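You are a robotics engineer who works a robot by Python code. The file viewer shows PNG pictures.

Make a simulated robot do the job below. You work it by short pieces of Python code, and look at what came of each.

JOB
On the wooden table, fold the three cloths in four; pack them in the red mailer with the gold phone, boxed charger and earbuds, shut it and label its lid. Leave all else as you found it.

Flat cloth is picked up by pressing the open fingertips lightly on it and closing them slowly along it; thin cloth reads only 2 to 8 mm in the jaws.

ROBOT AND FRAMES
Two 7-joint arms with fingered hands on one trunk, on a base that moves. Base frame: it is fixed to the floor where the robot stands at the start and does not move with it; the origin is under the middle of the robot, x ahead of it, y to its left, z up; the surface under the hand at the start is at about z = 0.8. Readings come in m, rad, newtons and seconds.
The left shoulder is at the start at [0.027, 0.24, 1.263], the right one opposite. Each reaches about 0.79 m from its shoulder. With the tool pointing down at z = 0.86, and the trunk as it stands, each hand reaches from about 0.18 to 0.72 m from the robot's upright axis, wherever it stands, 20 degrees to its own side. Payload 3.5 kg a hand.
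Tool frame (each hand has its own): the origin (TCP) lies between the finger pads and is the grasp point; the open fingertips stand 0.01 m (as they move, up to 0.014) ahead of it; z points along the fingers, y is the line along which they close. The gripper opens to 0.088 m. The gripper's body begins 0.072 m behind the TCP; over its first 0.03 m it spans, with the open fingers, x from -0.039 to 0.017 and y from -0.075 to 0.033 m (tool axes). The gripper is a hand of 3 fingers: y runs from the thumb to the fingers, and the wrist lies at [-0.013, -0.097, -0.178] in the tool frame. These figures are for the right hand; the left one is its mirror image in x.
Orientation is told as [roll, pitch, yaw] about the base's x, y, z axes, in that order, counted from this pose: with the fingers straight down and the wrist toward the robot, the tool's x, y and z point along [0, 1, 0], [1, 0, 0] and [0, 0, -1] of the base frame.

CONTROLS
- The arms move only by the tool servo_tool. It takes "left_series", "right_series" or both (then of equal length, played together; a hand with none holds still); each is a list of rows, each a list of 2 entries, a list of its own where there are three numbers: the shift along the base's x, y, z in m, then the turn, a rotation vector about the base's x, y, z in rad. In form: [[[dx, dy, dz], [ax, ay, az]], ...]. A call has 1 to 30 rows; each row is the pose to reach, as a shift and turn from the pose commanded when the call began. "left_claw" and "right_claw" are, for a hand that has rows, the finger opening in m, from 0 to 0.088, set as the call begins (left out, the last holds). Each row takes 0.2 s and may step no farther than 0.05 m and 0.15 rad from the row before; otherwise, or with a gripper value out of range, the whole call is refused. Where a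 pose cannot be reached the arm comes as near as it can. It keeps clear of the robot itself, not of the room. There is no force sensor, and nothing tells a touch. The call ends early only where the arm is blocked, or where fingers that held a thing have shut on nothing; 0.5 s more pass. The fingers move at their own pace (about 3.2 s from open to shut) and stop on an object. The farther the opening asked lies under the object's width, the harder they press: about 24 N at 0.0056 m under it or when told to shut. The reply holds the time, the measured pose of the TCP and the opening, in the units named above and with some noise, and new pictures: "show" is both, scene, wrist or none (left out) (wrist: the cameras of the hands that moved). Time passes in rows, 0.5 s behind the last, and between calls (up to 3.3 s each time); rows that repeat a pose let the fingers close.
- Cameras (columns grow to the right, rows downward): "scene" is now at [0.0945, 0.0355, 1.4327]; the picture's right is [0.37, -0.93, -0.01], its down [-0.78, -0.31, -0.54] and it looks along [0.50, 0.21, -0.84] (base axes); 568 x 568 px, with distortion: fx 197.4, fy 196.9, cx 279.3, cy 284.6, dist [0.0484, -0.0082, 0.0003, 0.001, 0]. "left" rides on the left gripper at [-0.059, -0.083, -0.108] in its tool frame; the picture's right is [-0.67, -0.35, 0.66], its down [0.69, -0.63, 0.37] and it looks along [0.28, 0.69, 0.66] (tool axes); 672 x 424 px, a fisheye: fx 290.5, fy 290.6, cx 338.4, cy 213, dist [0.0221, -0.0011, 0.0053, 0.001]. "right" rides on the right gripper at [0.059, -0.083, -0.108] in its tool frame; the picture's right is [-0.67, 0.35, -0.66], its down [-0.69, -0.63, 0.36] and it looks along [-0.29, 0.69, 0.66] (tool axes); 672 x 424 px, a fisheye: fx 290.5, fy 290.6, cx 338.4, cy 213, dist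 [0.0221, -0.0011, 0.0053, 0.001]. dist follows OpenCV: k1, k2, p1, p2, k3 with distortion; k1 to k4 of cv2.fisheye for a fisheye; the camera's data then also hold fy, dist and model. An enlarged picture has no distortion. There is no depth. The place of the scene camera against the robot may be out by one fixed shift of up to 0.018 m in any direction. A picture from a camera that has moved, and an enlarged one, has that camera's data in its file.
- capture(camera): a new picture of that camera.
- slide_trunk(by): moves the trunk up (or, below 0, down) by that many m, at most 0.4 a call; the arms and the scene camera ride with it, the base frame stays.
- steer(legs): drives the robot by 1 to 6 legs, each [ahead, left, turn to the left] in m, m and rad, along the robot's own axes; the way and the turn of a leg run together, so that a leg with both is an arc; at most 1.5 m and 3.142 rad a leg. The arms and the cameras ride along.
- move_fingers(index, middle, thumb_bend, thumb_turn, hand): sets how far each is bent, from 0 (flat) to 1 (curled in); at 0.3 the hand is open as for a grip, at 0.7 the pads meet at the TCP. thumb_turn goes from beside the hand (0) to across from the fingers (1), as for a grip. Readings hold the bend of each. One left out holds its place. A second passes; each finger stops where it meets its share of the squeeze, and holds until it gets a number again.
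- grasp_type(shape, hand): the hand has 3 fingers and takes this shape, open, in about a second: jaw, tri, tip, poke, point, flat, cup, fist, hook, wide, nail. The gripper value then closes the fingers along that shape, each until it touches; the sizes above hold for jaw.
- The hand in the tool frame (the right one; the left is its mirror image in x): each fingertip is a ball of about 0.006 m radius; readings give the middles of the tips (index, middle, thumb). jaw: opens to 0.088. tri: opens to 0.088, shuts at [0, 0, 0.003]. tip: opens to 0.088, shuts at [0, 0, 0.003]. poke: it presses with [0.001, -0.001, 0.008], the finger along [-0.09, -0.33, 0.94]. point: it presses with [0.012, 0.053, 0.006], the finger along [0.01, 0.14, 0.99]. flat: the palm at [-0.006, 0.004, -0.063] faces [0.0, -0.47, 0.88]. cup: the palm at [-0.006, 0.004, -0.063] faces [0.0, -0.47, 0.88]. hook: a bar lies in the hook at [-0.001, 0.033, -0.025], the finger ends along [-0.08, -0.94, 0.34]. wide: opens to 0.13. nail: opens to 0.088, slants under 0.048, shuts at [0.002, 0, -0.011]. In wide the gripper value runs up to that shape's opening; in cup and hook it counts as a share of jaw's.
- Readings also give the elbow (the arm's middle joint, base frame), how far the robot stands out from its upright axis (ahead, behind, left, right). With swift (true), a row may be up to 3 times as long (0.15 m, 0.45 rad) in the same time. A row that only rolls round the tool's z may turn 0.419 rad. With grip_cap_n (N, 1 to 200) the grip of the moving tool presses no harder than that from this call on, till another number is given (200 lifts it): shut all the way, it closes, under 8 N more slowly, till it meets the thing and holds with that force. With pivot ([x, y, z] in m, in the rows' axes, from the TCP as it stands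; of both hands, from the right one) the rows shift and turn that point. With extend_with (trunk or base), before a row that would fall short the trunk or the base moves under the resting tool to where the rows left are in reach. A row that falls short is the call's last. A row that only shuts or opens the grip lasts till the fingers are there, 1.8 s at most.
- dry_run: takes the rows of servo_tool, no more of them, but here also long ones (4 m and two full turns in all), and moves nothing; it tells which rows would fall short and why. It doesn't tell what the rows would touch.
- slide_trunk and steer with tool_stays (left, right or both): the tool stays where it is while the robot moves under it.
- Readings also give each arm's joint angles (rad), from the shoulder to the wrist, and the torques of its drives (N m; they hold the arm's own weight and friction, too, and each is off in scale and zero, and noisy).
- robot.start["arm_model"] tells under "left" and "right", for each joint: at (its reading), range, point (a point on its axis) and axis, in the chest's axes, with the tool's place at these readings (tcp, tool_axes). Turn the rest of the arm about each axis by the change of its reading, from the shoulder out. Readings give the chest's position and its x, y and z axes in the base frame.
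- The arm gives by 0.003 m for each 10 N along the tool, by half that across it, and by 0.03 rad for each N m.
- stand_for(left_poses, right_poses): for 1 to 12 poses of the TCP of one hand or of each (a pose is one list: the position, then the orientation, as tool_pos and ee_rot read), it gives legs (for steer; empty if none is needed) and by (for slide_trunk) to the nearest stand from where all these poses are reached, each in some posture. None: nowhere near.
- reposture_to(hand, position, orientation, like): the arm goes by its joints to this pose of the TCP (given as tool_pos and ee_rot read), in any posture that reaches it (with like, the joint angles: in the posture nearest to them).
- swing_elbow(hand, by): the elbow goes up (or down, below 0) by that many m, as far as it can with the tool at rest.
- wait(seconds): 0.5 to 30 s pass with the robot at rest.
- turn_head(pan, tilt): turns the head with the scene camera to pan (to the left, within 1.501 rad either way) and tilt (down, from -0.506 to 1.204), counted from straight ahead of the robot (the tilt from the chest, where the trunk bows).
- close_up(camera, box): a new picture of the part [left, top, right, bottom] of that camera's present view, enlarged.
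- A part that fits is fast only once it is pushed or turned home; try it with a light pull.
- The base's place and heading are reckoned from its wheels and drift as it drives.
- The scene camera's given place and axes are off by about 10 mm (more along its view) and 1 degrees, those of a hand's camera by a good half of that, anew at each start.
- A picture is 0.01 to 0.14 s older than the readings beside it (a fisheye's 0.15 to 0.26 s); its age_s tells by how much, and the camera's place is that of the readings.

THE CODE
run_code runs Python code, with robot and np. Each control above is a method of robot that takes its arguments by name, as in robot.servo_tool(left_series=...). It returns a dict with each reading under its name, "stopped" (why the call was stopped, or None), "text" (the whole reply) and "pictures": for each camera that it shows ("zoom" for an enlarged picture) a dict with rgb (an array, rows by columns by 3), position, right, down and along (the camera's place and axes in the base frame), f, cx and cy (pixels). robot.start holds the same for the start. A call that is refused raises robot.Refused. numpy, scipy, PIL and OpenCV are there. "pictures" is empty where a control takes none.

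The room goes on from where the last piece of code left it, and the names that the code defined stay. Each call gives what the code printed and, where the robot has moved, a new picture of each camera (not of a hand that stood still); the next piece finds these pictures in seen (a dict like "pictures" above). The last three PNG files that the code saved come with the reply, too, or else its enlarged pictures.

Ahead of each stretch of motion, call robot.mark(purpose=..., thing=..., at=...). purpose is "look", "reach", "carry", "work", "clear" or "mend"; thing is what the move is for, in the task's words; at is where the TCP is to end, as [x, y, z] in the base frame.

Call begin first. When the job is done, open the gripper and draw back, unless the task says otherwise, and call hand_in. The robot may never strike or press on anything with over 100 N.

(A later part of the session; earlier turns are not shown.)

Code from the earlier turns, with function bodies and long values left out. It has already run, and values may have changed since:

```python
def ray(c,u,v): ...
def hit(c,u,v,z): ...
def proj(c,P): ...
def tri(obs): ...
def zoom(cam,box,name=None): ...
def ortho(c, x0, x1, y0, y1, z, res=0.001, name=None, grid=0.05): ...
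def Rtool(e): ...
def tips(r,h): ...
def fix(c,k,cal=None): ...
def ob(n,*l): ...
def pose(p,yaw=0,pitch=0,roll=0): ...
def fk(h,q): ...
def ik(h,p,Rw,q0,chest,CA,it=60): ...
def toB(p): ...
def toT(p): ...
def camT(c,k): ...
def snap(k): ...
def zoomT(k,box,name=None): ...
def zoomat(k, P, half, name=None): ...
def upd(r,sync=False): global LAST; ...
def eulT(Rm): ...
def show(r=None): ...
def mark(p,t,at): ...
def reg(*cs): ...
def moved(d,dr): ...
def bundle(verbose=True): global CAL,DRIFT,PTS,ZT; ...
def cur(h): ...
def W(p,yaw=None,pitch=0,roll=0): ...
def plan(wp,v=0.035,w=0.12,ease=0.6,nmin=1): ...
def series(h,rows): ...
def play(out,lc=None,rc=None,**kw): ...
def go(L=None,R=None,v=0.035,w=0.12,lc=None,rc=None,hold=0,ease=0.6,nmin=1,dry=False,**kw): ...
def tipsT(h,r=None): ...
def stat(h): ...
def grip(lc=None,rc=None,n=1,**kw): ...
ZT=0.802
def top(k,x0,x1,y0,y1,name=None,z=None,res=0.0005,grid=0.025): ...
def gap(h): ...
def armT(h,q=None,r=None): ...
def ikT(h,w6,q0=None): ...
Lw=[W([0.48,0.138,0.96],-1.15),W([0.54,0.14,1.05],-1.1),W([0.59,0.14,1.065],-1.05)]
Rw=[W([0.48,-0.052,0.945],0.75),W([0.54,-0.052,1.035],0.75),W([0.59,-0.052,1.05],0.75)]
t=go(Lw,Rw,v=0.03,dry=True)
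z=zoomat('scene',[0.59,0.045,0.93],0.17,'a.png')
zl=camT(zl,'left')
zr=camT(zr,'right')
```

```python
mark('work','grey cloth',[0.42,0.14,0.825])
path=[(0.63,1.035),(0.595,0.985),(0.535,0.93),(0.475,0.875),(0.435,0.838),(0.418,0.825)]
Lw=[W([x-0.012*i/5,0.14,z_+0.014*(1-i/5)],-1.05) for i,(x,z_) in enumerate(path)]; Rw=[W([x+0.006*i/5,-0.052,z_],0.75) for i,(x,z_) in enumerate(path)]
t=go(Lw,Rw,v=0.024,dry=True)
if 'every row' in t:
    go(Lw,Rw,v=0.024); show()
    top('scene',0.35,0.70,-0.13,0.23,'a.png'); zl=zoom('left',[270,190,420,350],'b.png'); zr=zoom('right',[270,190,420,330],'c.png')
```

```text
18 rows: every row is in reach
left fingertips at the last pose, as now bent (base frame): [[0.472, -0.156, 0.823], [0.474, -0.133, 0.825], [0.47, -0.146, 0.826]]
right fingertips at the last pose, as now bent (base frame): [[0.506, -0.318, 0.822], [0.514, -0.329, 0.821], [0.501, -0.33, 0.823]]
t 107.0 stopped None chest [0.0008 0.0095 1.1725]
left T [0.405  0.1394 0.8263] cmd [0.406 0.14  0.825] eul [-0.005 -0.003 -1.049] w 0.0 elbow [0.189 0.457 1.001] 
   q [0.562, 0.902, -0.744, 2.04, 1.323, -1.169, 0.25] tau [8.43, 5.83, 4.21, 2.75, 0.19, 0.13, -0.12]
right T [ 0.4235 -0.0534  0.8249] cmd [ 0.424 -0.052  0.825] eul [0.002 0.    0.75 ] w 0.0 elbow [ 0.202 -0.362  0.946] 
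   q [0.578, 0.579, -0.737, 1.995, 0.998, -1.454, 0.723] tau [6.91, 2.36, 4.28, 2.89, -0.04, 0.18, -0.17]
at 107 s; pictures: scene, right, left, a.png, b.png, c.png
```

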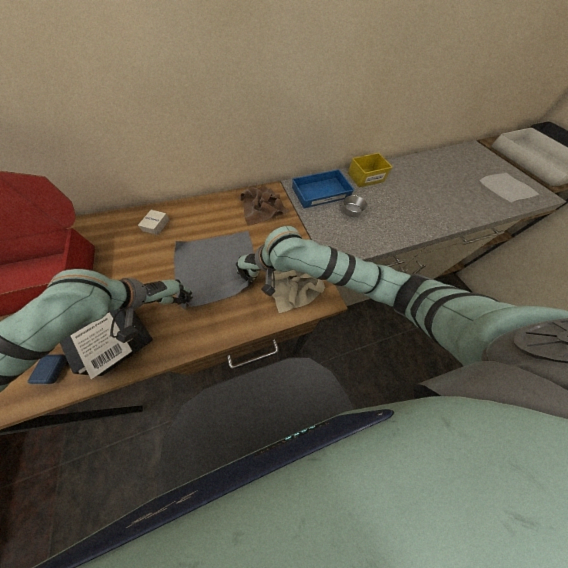

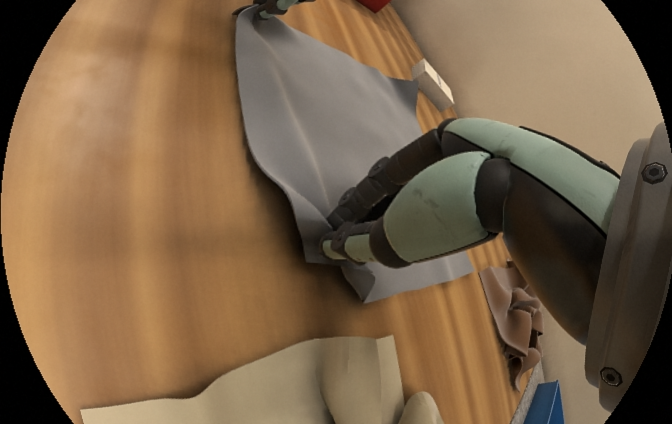

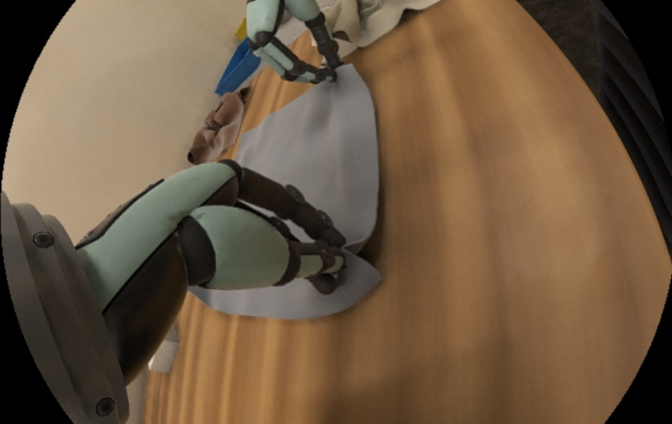

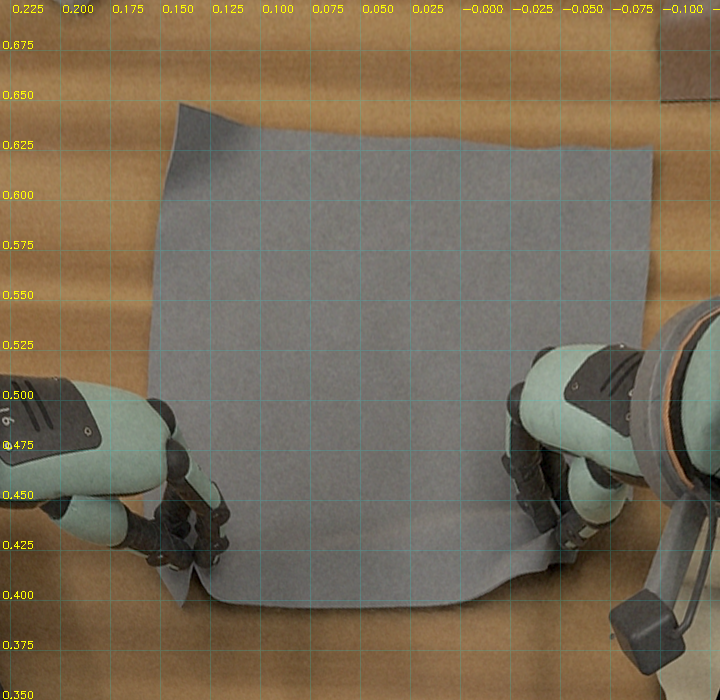

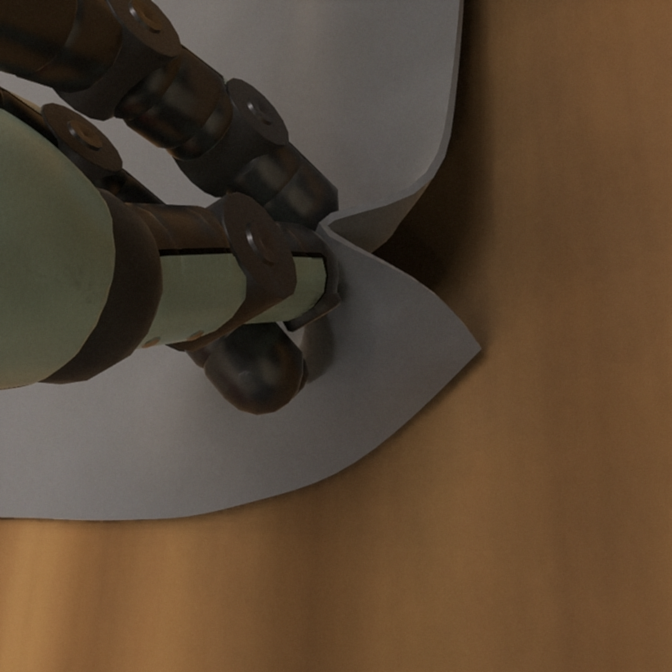

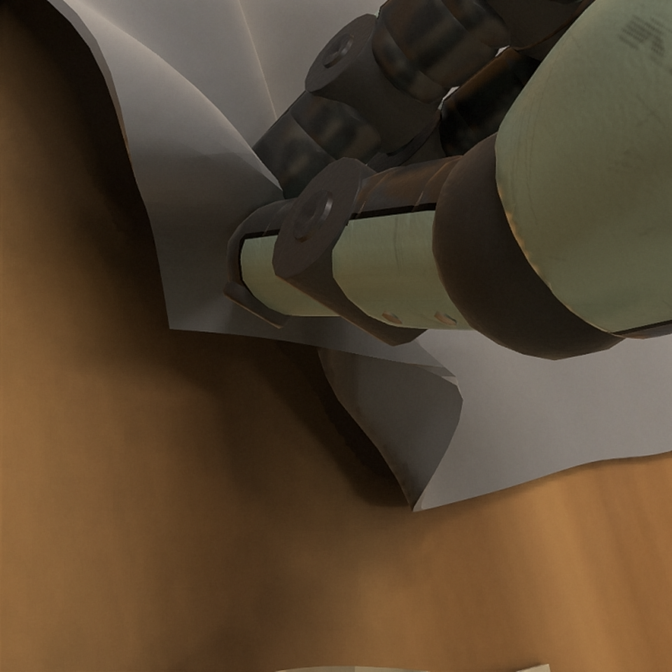

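```python
mark('clear','grey cloth',[0.41,0.14,0.85])
go([W([0.406,0.14,0.810],-1.05,pitch=-0.08)],[W([0.421,-0.055,0.810],0.75,pitch=-0.08)],v=0.012)
go([W([0.405,0.143,0.8105],-1.05,pitch=-0.08)],[W([0.409,-0.066,0.8105],0.75,pitch=-0.08)],lc=0.034,rc=0.034,nmin=6,ease=0); stat('left'); stat('right')
zl=zoom('left',[270,190,420,350],'b.png'); zr=zoom('right',[270,190,420,330],'c.png')
mark('reach','grey cloth',[0.51,0.125,0.85])
go([W([0.408,0.141,0.83],-1.0),W([0.47,0.135,0.86],-0.45)],[W([0.412,-0.064,0.83],0.7),W([0.47,-0.066,0.86],0.3)],v=0.025)
top('scene',0.35,0.70,-0.13,0.23,'a.png')
```

```text
z cmd 0.8105 meas 0.8132 w 0.0384 tips [[-0.0046, 0.0234, 0.0046], [0.0094, 0.0227, 0.0042], [0.0004, -0.0287, 0.0017]] tau [6.12, 6.78, 2.6, 2.22, 0.1, -0.23, -0.11] eul [ 0.002 -0.084 -1.049]
z cmd 0.8105 meas 0.8125 w 0.0374 tips [[0.0051, 0.0228, 0.0039], [-0.0088, 0.0235, 0.0021], [-0.0012, -0.0267, 0.002]] tau [4.75, 3.97, 2.82, 1.84, -0.01, -0.08, -0.09] eul [ 0.    -0.077  0.752]
at 111 s; pictures: scene, right, left, b.png, c.png, a.png
```

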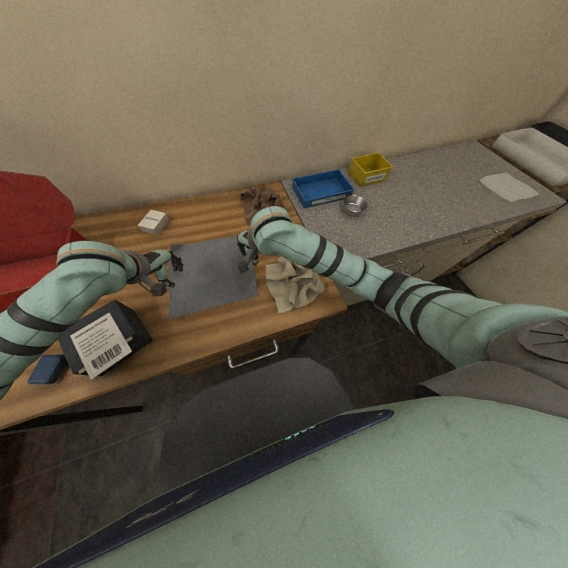

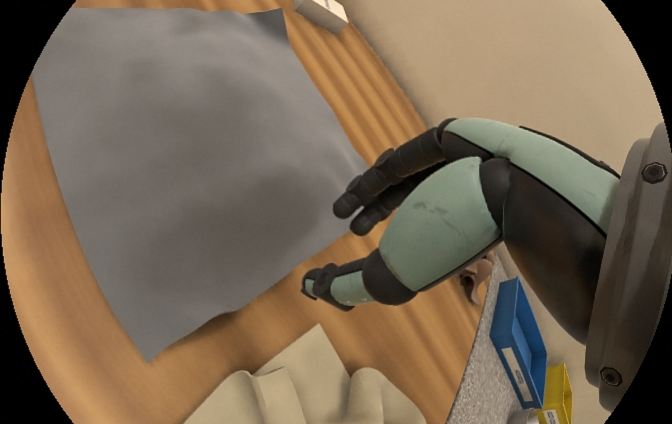

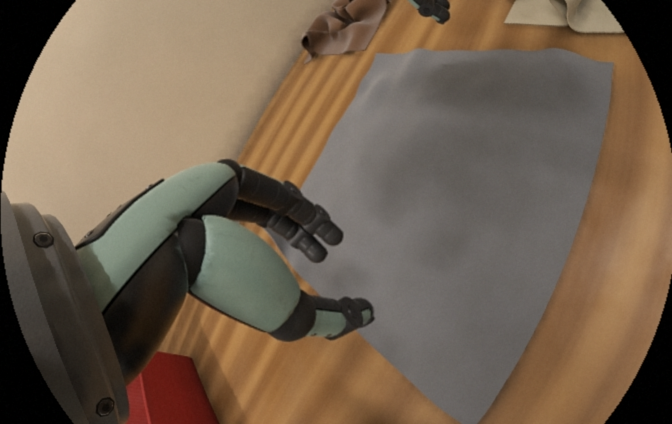

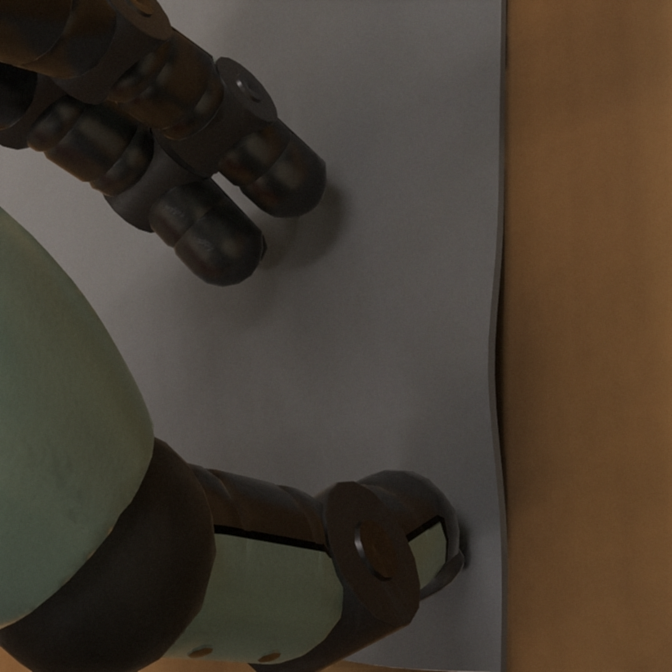

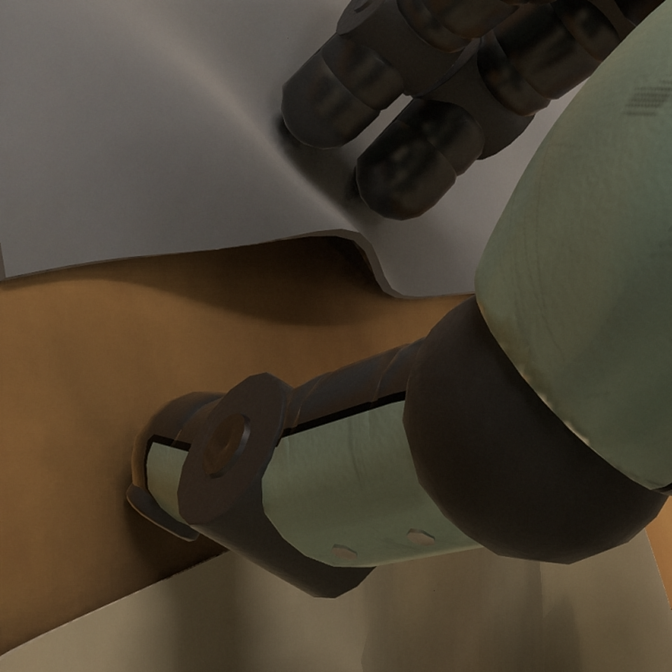

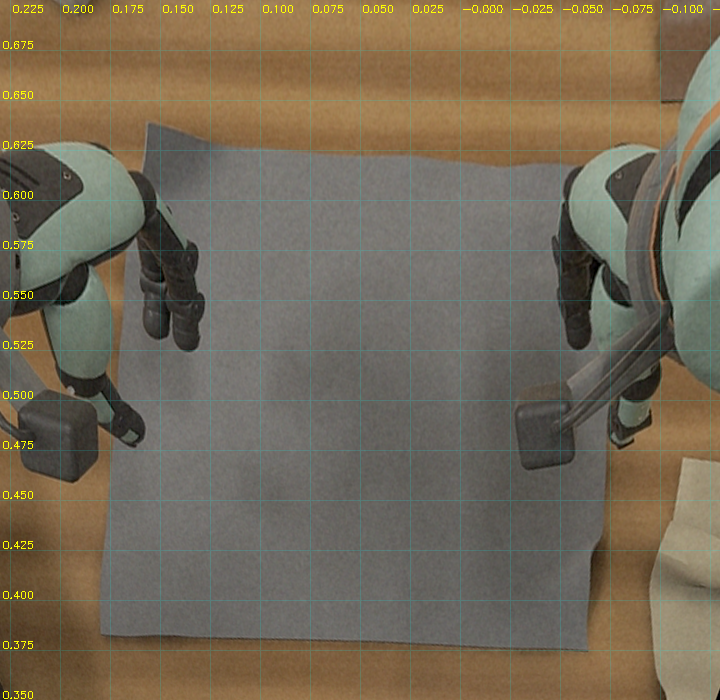

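```python
cl=camT(seen['left'],'left'); print('far right',hit(cl,376,55,ZT),'near right',hit(cl,614,64,ZT))
mark('reach','grey cloth',[0.5045,0.143,0.807])
go([W([0.5045,0.143,0.83],-0.04,pitch=0.016),W([0.5045,0.143,0.807],-0.04,pitch=0.016)],[W([0.4975,-0.048,0.83],-0.04,pitch=0.014),W([0.4975,-0.048,0.807],-0.04,pitch=0.014)],v=[0.02,0.01],lc=0.046,rc=0.046); stat('left'); stat('right')
mark('work','grey cloth',[0.5045,0.143,0.807])
grip(lc=0.0,rc=0.0,n=2,grip_cap_n=12); stat('left'); stat('right')
top('scene',0.35,0.70,-0.13,0.23,'a.png'); zl=zoom('left',[270,190,420,350],'b.png'); zr=zoom('right',[270,190,420,330],'c.png')
```

```text
far right [ 0.6281 -0.0851  0.802 ] near right [ 0.3784 -0.0651  0.802 ]
z cmd 0.8070 meas 0.8111 w 0.0458 tips [[-0.0049, 0.0289, 0.0033], [0.0085, 0.0291, 0.0027], [-0.0004, -0.0305, 0.003]] tau [7.08, 3.4, 1.66, 1.29, 0.3, -0.17, -0.17] eul [-0.002  0.004 -0.046]
z cmd 0.8070 meas 0.8112 w 0.0444 tips [[0.0051, 0.0291, 0.0032], [-0.0091, 0.0289, 0.0031], [0.0001, -0.0287, 0.0026]] tau [4.55, 1.55, 1.27, 0.76, 0.52, -0.02, -0.19] eul [ 0.002  0.007 -0.04 ]
z cmd 0.8070 meas 0.8113 w 0.0 tips [[-0.0027, 0.002, 0.0034], [0.0078, 0.0021, 0.0043], [0.0026, -0.0083, 0.0026]] tau [6.04, 4.23, 1.64, 0.73, 0.03, -0.45, -0.19] eul [-0.004  0.009 -0.044]
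z cmd 0.8070 meas 0.8111 w 0.0 tips [[0.0035, 0.004, 0.0035], [-0.0106, 0.0022, 0.0028], [0.0, -0.0075, 0.0031]] tau [4.94, 1.91, 2.43, 0.72, -0.05, -0.33, -0.25] eul [ 0.003  0.017 -0.039]
at 117 s; pictures: scene, right, left, a.png, b.png, c.png
```

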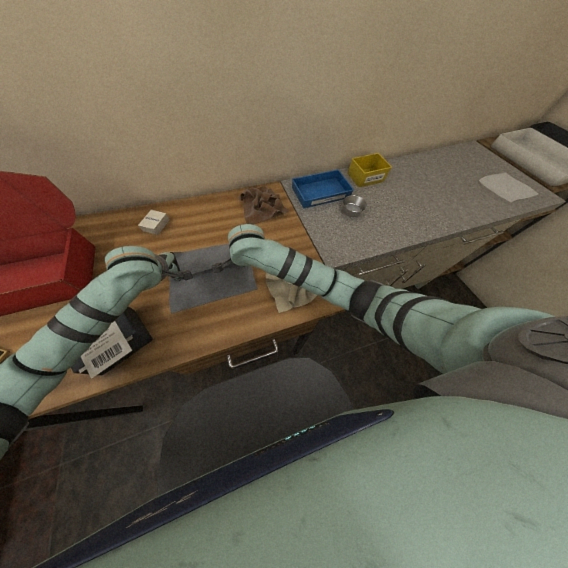

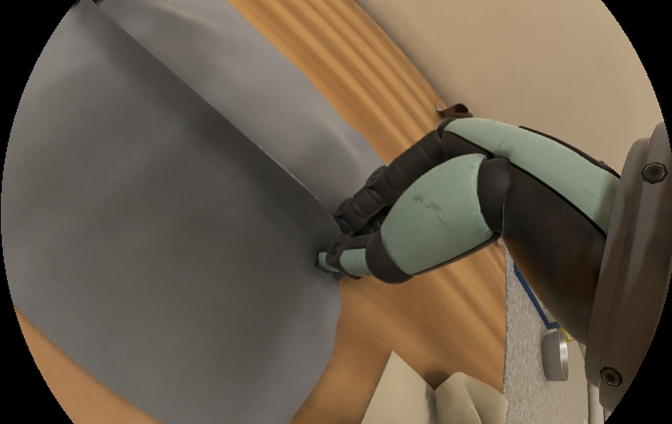

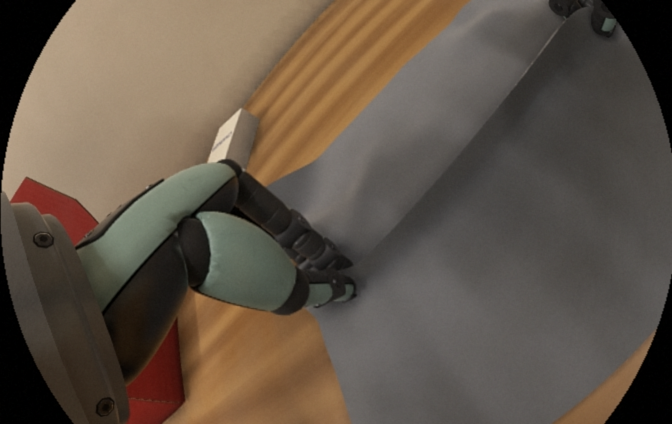

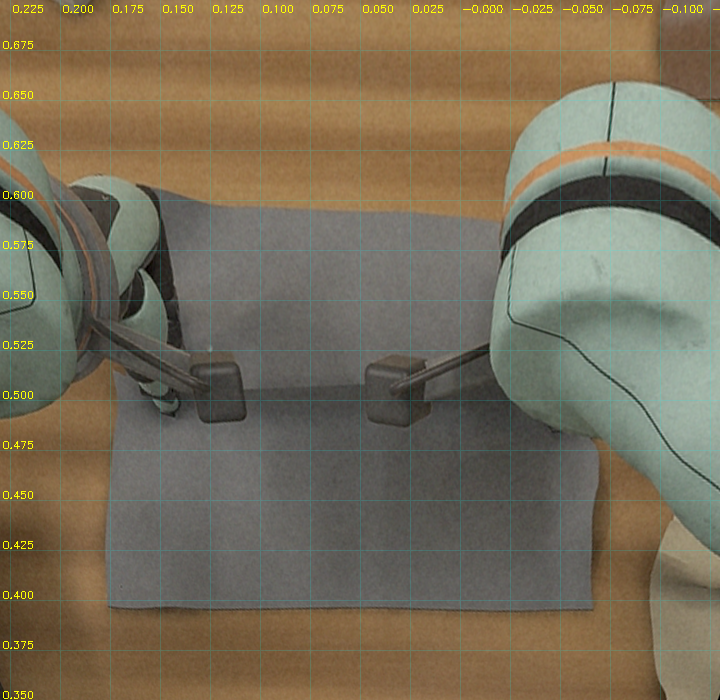

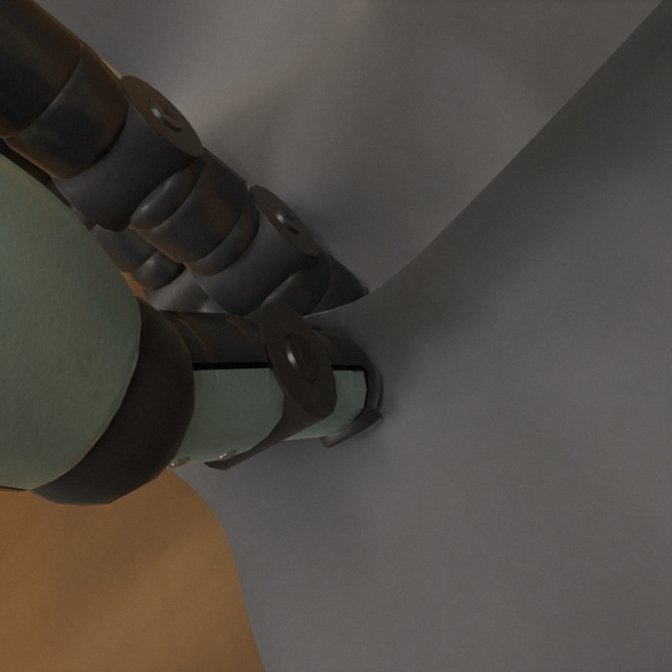

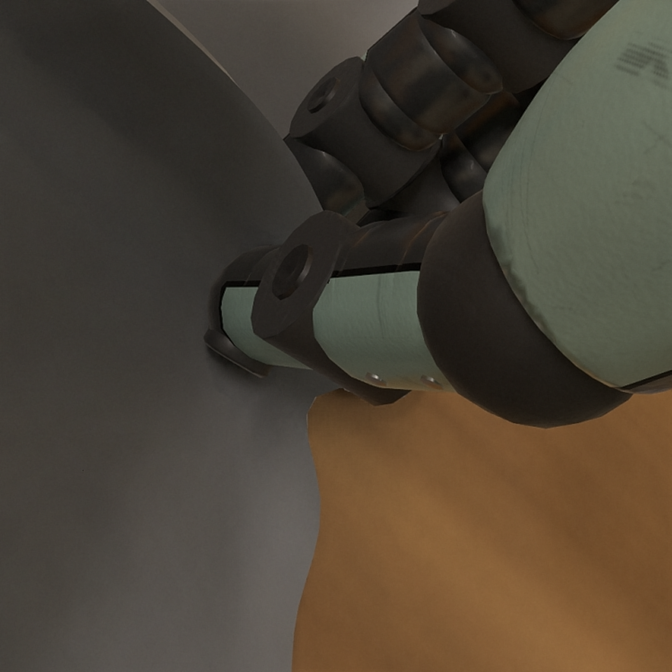

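```python
mark('work','grey cloth',[0.575,0.143,0.935])
go([W([0.51,0.143,0.87],-0.04),W([0.545,0.143,0.93],-0.04,pitch=-0.1),W([0.575,0.143,0.937],-0.04,pitch=-0.25)],[W([0.505,-0.048,0.87],-0.04),W([0.54,-0.048,0.93],-0.04,pitch=-0.1),W([0.572,-0.048,0.937],-0.04,pitch=-0.25)],v=0.025); print(gap('left'),gap('right'))
z=zoomat('scene',[0.58,0.045,0.88],0.15,'a.png'); zl=zoom('left',[270,100,560,400],'b.png'); zr=zoom('right',[130,100,420,400],'c.png')
```

```text
0.0104 0.0102
at 120 s; pictures: scene, right, left, a.png, b.png, c.png
```

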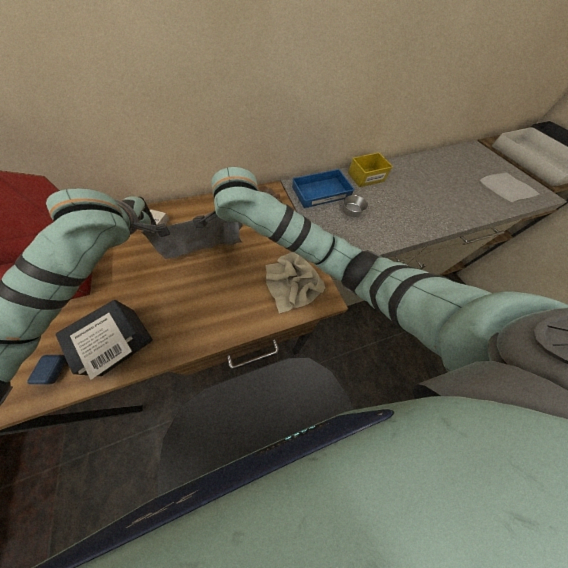

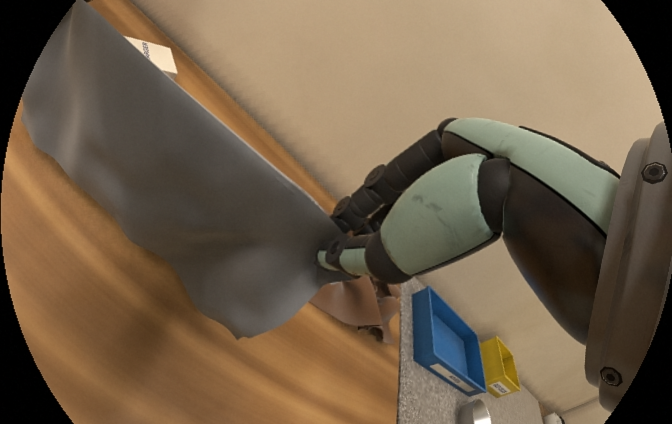

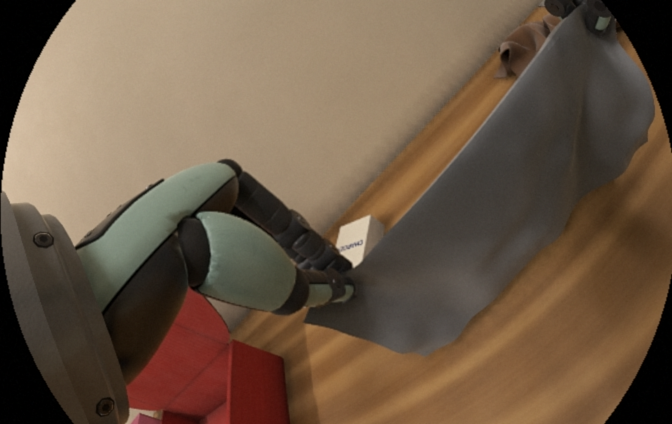

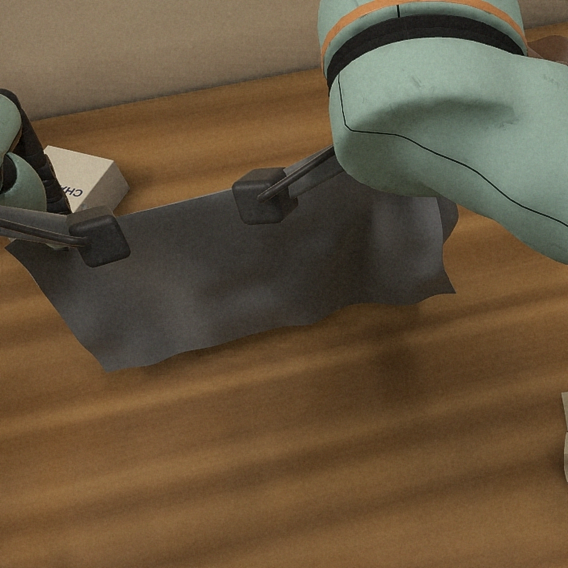

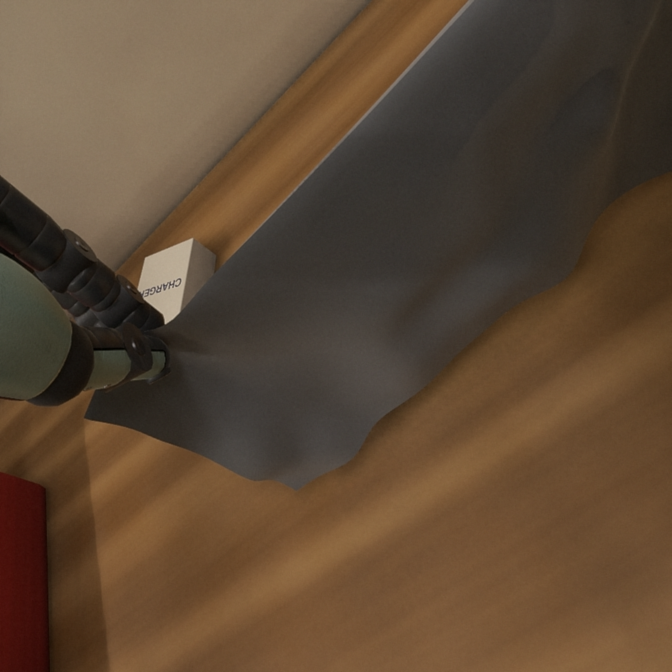

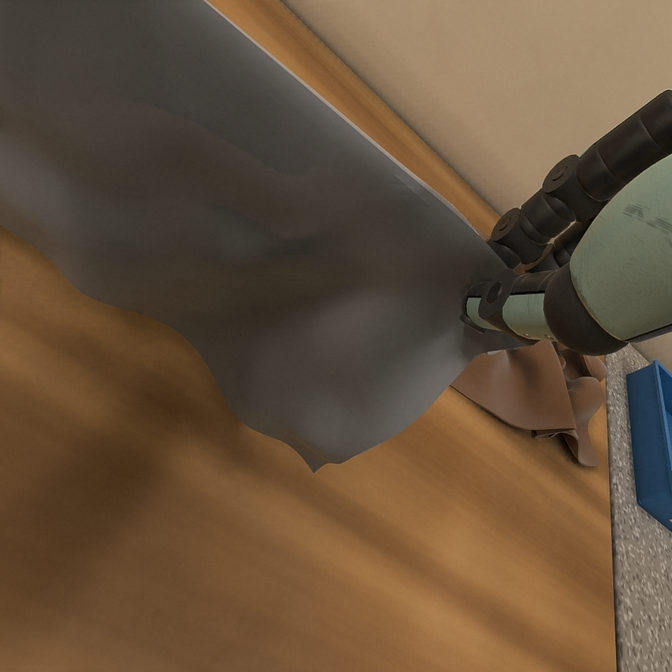

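```python
mark('work','grey cloth',[0.478,0.143,0.82])
path=[(0.598,0.93,-0.3),(0.57,0.898,-0.35),(0.528,0.862,-0.4),(0.493,0.833,-0.45),(0.478,0.821,-0.45)]
Lw=[W([x,0.143,z_],-0.04,pitch=p) for x,z_,p in path]; Rw=[W([x-0.002,-0.048,z_],-0.04,pitch=p) for x,z_,p in path]
t=go(Lw,Rw,v=0.018,dry=True)
if 'every row' in t:
    go(Lw,Rw,v=0.018); show()
    top('scene',0.42,0.66,-0.13,0.23,'a.png'); zl=zoom('left',[200,60,560,400],'b.png'); zr=zoom('right',[130,60,460,400],'c.png')
```

```text
12 rows: every row is in reach
left fingertips at the last pose, as now bent (base frame): [[0.54, -0.131, 0.82], [0.54, -0.121, 0.819], [0.531, -0.126, 0.815]]
right fingertips at the last pose, as now bent (base frame): [[0.558, -0.314, 0.82], [0.557, -0.329, 0.819], [0.548, -0.319, 0.816]]
t 122.5 stopped None chest [0.0004 0.0095 1.1722]
left T [0.4769 0.142  0.8221] cmd [0.478 0.143 0.821] eul [-0.004 -0.454 -0.04 ] w 0.0 elbow [0.151 0.4   0.929] 
   q [0.391, 0.63, -0.813, 2.028, 0.031, -1.335, 1.545] tau [7.21, 2.84, 2.97, 4.13, -0.26, -0.07, -0.11]
right T [ 0.4754 -0.0491  0.8218] cmd [ 0.476 -0.048  0.821] eul [ 0.004 -0.45  -0.039] w 0.0 elbow [ 0.181 -0.312  0.911] 
   q [0.513, 0.394, -0.944, 1.897, 0.01, -1.593, 1.7] tau [6.03, -0.04, 3.59, 3.4, -0.32, 0.01, -0.1]
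at 123 s; pictures: scene, right, left, a.png, b.png, c.png
```

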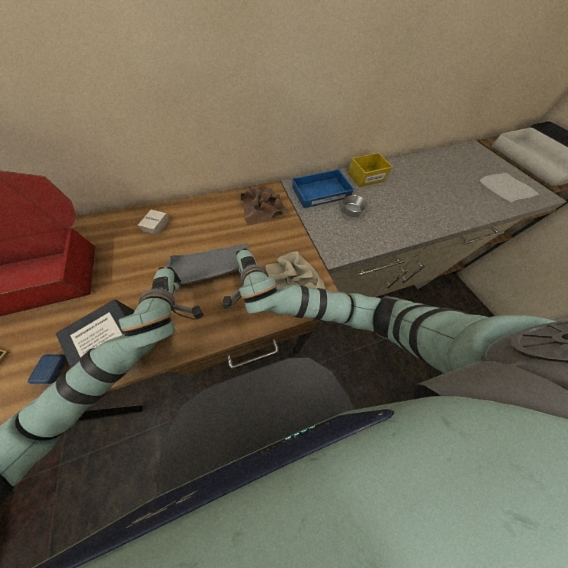

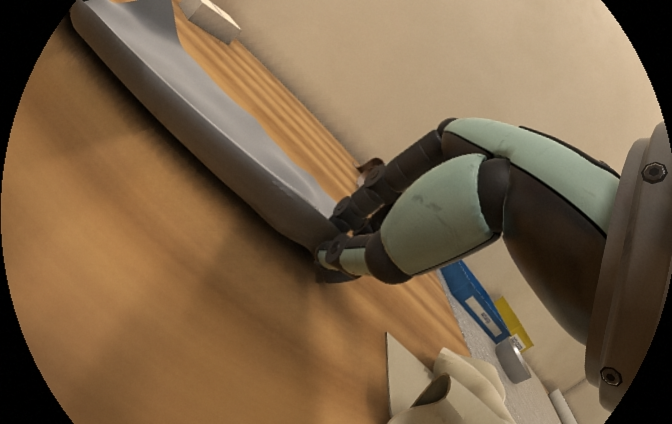

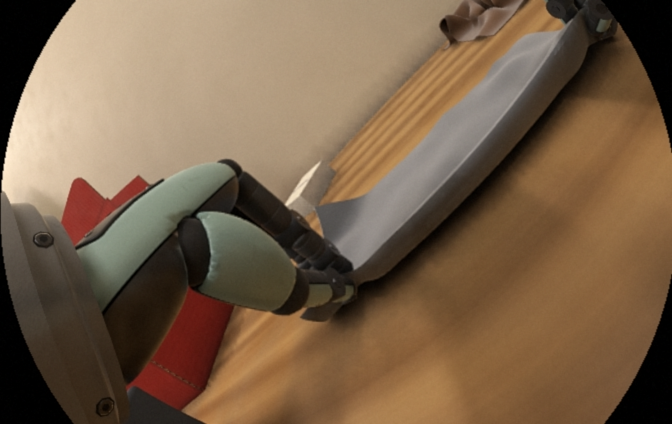

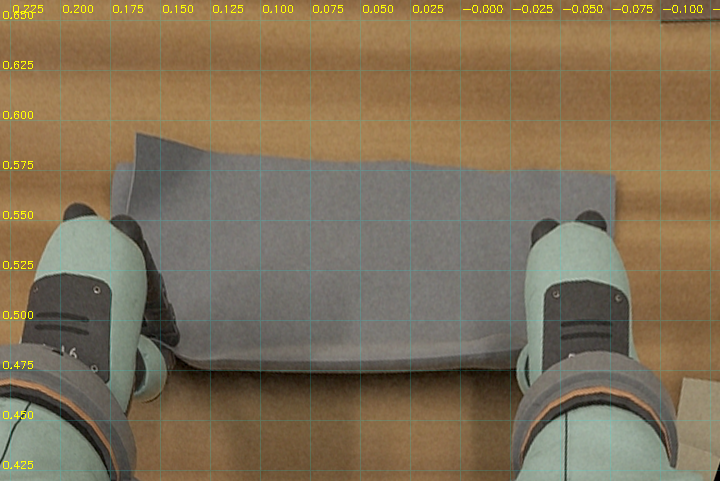

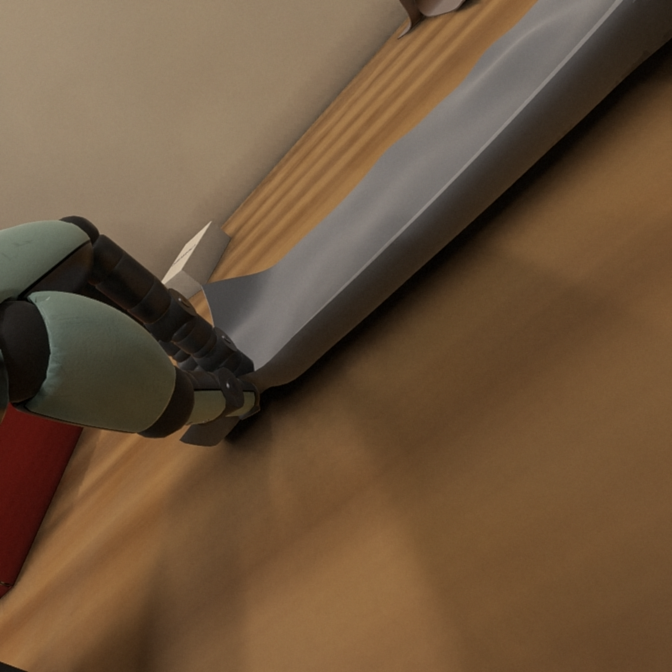

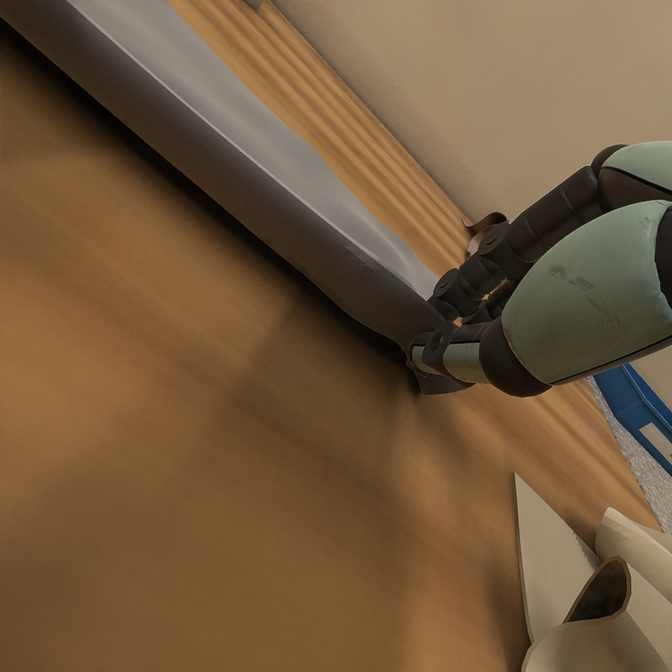

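```python
mark('clear','grey cloth',[0.44,0.2,0.93])
go([W([0.474,0.143,0.822],-0.04,pitch=-0.45)],[W([0.472,-0.048,0.822],-0.04,pitch=-0.45)],lc=0.03,rc=0.03,nmin=4)
mark('reach','grey cloth',[0.52,0.047,0.86])
Lw=[W([0.462,0.143,0.85],-0.08,pitch=-0.38),W([0.46,0.18,0.915],-0.5,pitch=-0.15),W([0.47,0.235,0.945],-0.9,pitch=0)]
Rw=[W([0.46,-0.048,0.85],0.05,pitch=-0.38),W([0.485,-0.02,0.875],0.75,pitch=-0.15),W([0.515,0.02,0.865],1.5,pitch=0.0)]
t=go(Lw,Rw,v=0.03,dry=True)
if 'every row' in t:
    go(Lw,Rw,v=0.03,rc=0.046); show()
    top('scene',0.42,0.66,-0.13,0.23,'a.png'); top('left',0.42,0.66,-0.13,0.23,'b.png'); top('right',0.42,0.66,-0.13,0.23,'c.png')
```

```text
16 rows: every row is in reach
left fingertips at the last pose, as now bent (base frame): [[0.531, -0.057, 0.943], [0.542, -0.046, 0.943], [0.505, -0.022, 0.943]]
right fingertips at the last pose, as now bent (base frame): [[0.581, -0.227, 0.861], [0.595, -0.227, 0.862], [0.587, -0.27, 0.863]]
t 128.3 stopped None chest [0.0022 0.0103 1.1718]
left T [0.4696 0.2343 0.9453] cmd [0.47  0.235 0.945] eul [-0.005 -0.004 -0.903] w 0.0298 elbow [0.198 0.505 1.109] 
   q [0.771, 1.241, -0.639, 1.972, 1.765, -1.176, 0.211] tau [9.44, 7.77, 5.15, 1.13, 0.07, 0.15, -0.05]
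right T [0.5141 0.0191 0.8647] cmd [0.515 0.02  0.865] eul [0.003 0.004 1.503] w 0.045 elbow [ 0.327 -0.293  1.06 ] 
   q [1.176, 0.501, -1.03, 1.3, 1.862, -1.211, -0.34] tau [9.63, 3.01, 5.71, 1.66, 0.21, 0.17, -0.13]
at 128 s; pictures: scene, right, left, a.png, b.png, c.png
```

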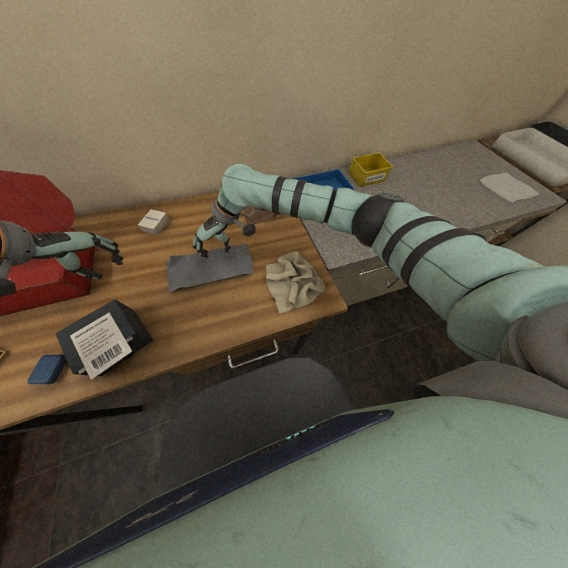

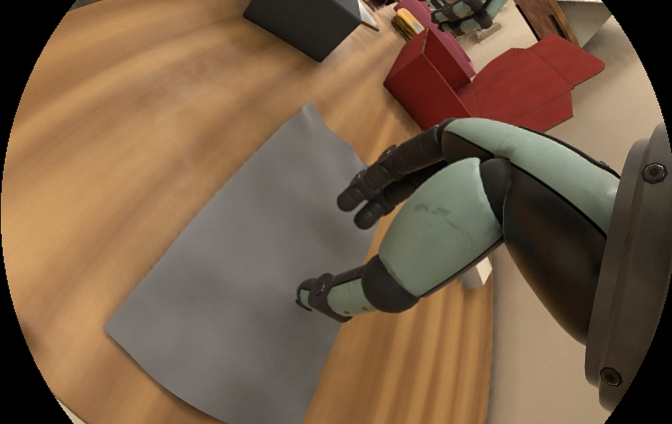

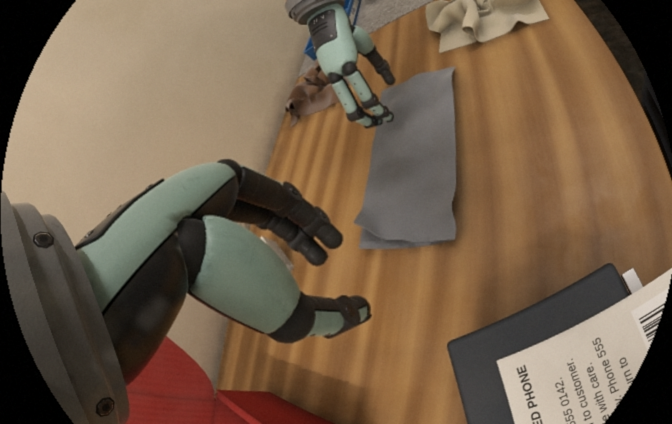

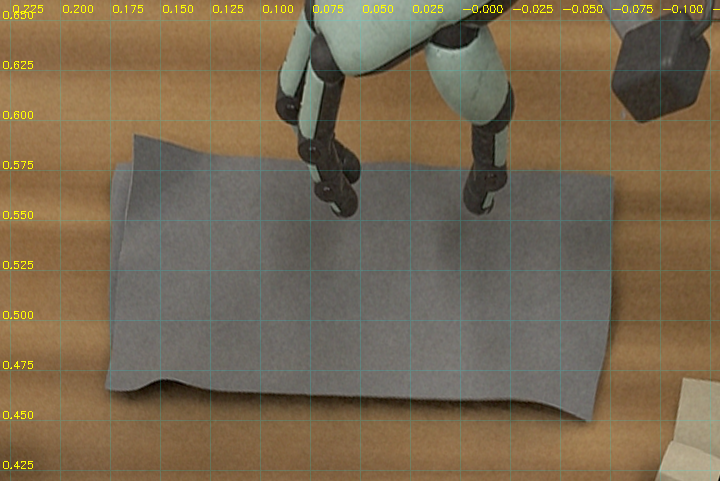

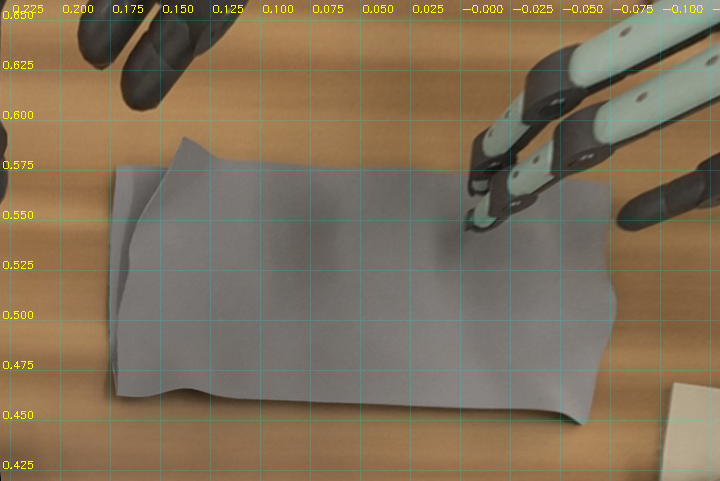

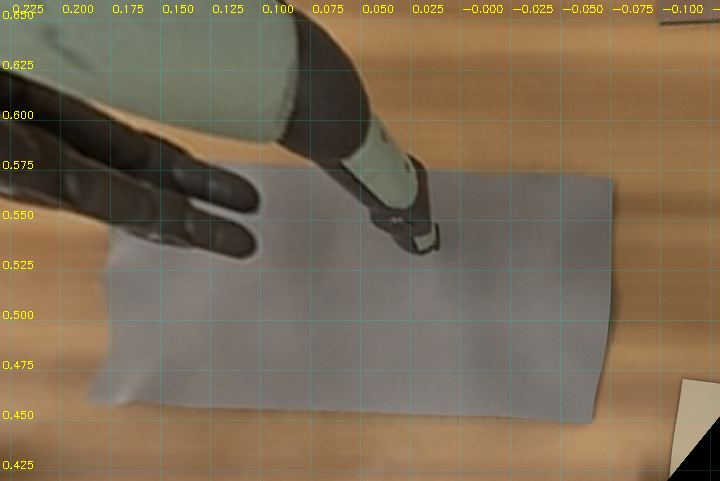

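```python
go(R=[W([0.516,0.048,0.832],1.535,pitch=0.014),W([0.516,0.048,0.8085],1.535,pitch=0.014)],v=[0.02,0.01],rc=0.052); stat('right')
mark('work','grey cloth',[0.516,0.048,0.8085])
grip(rc=0.0,n=2,grip_cap_n=12); stat('right'); print(gap('right'))
top('scene',0.42,0.66,-0.13,0.23,'a.png'); z=zoomat('scene',[0.475,0.048,0.81],0.035,'b.png'); top('left',0.42,0.66,-0.13,0.23,'c.png')
```

```text
z cmd 0.8085 meas 0.8119 w 0.0498 tips [[0.0052, 0.0316, 0.0028], [-0.009, 0.031, 0.0025], [-0.0003, -0.0322, 0.0027]] tau [6.97, 1.9, 2.75, 0.69, -0.35, -0.12, -0.21] eul [0.005 0.007 1.534]
z cmd 0.8085 meas 0.8118 w 0.0036 tips [[0.0036, 0.0086, 0.0027], [-0.0097, 0.0056, 0.0032], [0.0013, -0.007, 0.0018]] tau [7.29, 1.43, 2.28, 0.96, -0.07, -0.05, -0.14] eul [0.005 0.016 1.534]
0.0141
at 133 s; pictures: scene, right, a.png, b.png, c.png
```

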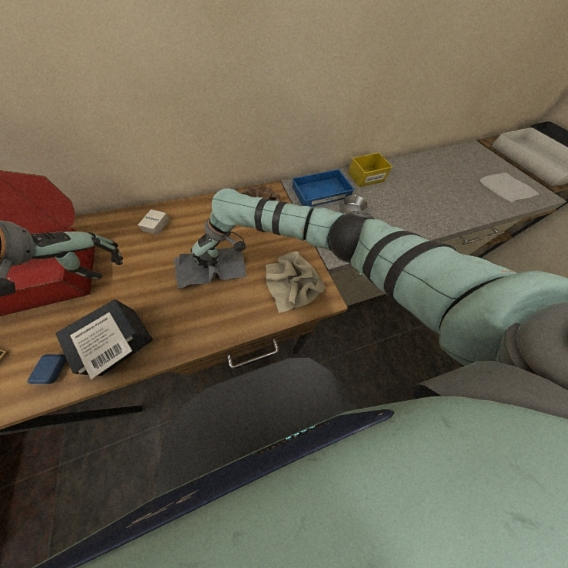

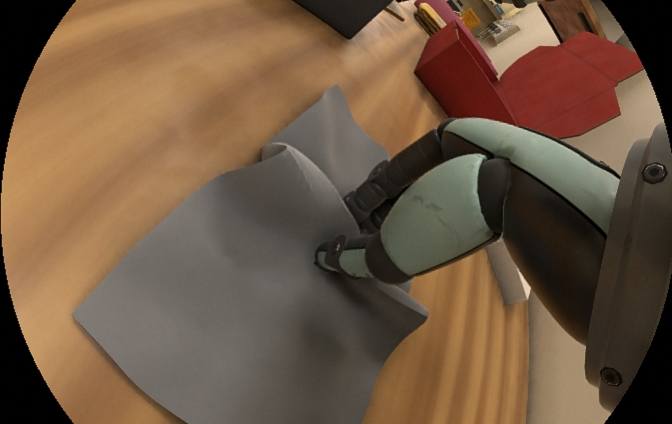

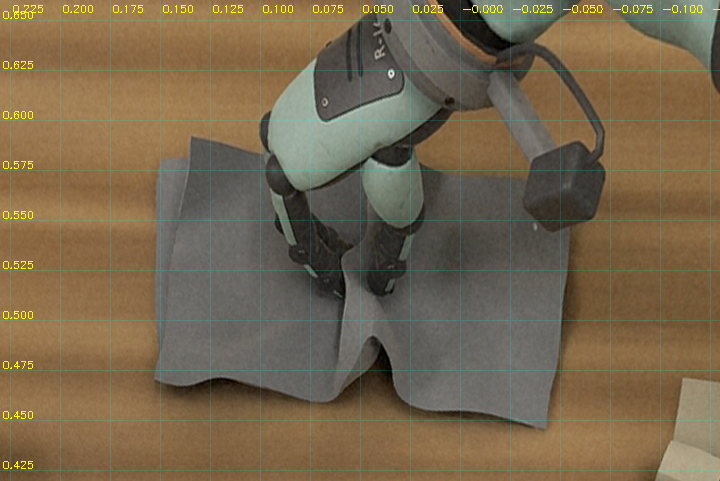

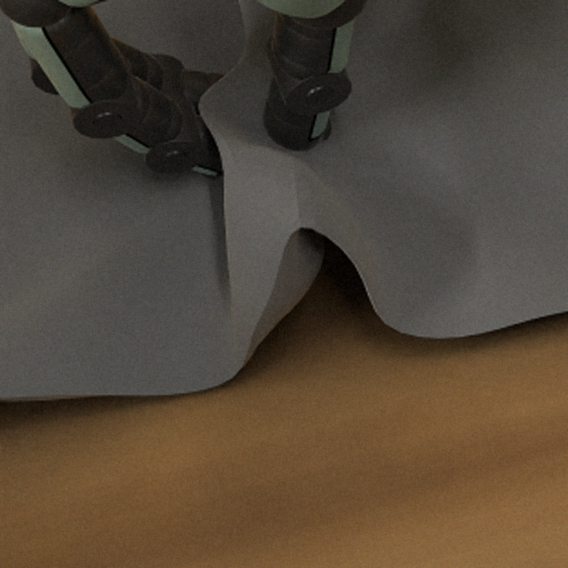

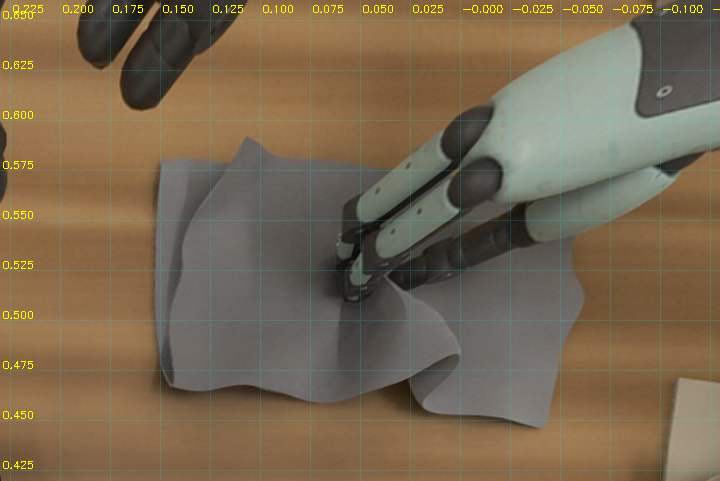

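```python
mark('work','grey cloth',[0.52,0.145,0.937])
Rw=[W([0.517,0.055,0.87],1.535),W([0.52,0.10,0.93],1.535,pitch=-0.1),W([0.52,0.14,0.94],1.535,pitch=-0.25)]
Lw=[W([0.465,0.27,0.955],-0.8),W([0.46,0.31,0.96],-0.7),W([0.455,0.33,0.96],-0.65)]
t=go(Lw,Rw,v=0.025,dry=True)
if 'every row' in t:
    go(Lw,Rw,v=0.025); print(gap('right'))
    z=zoomat('scene',[0.52,0.14,0.88],0.09,'a.png'); zl=zoomat('left',[0.52,0.14,0.88],0.07,'b.png')
```

```text
9 rows: every row is in reach
left fingertips at the last pose, as now bent (base frame): [[0.511, 0.04, 0.958], [0.519, 0.053, 0.958], [0.477, 0.067, 0.958]]
right fingertips at the last pose, as now bent (base frame): [[0.575, -0.12, 0.939], [0.588, -0.122, 0.938], [0.579, -0.135, 0.936]]
0.0122
at 136 s; pictures: scene, right, left, a.png, b.png
```

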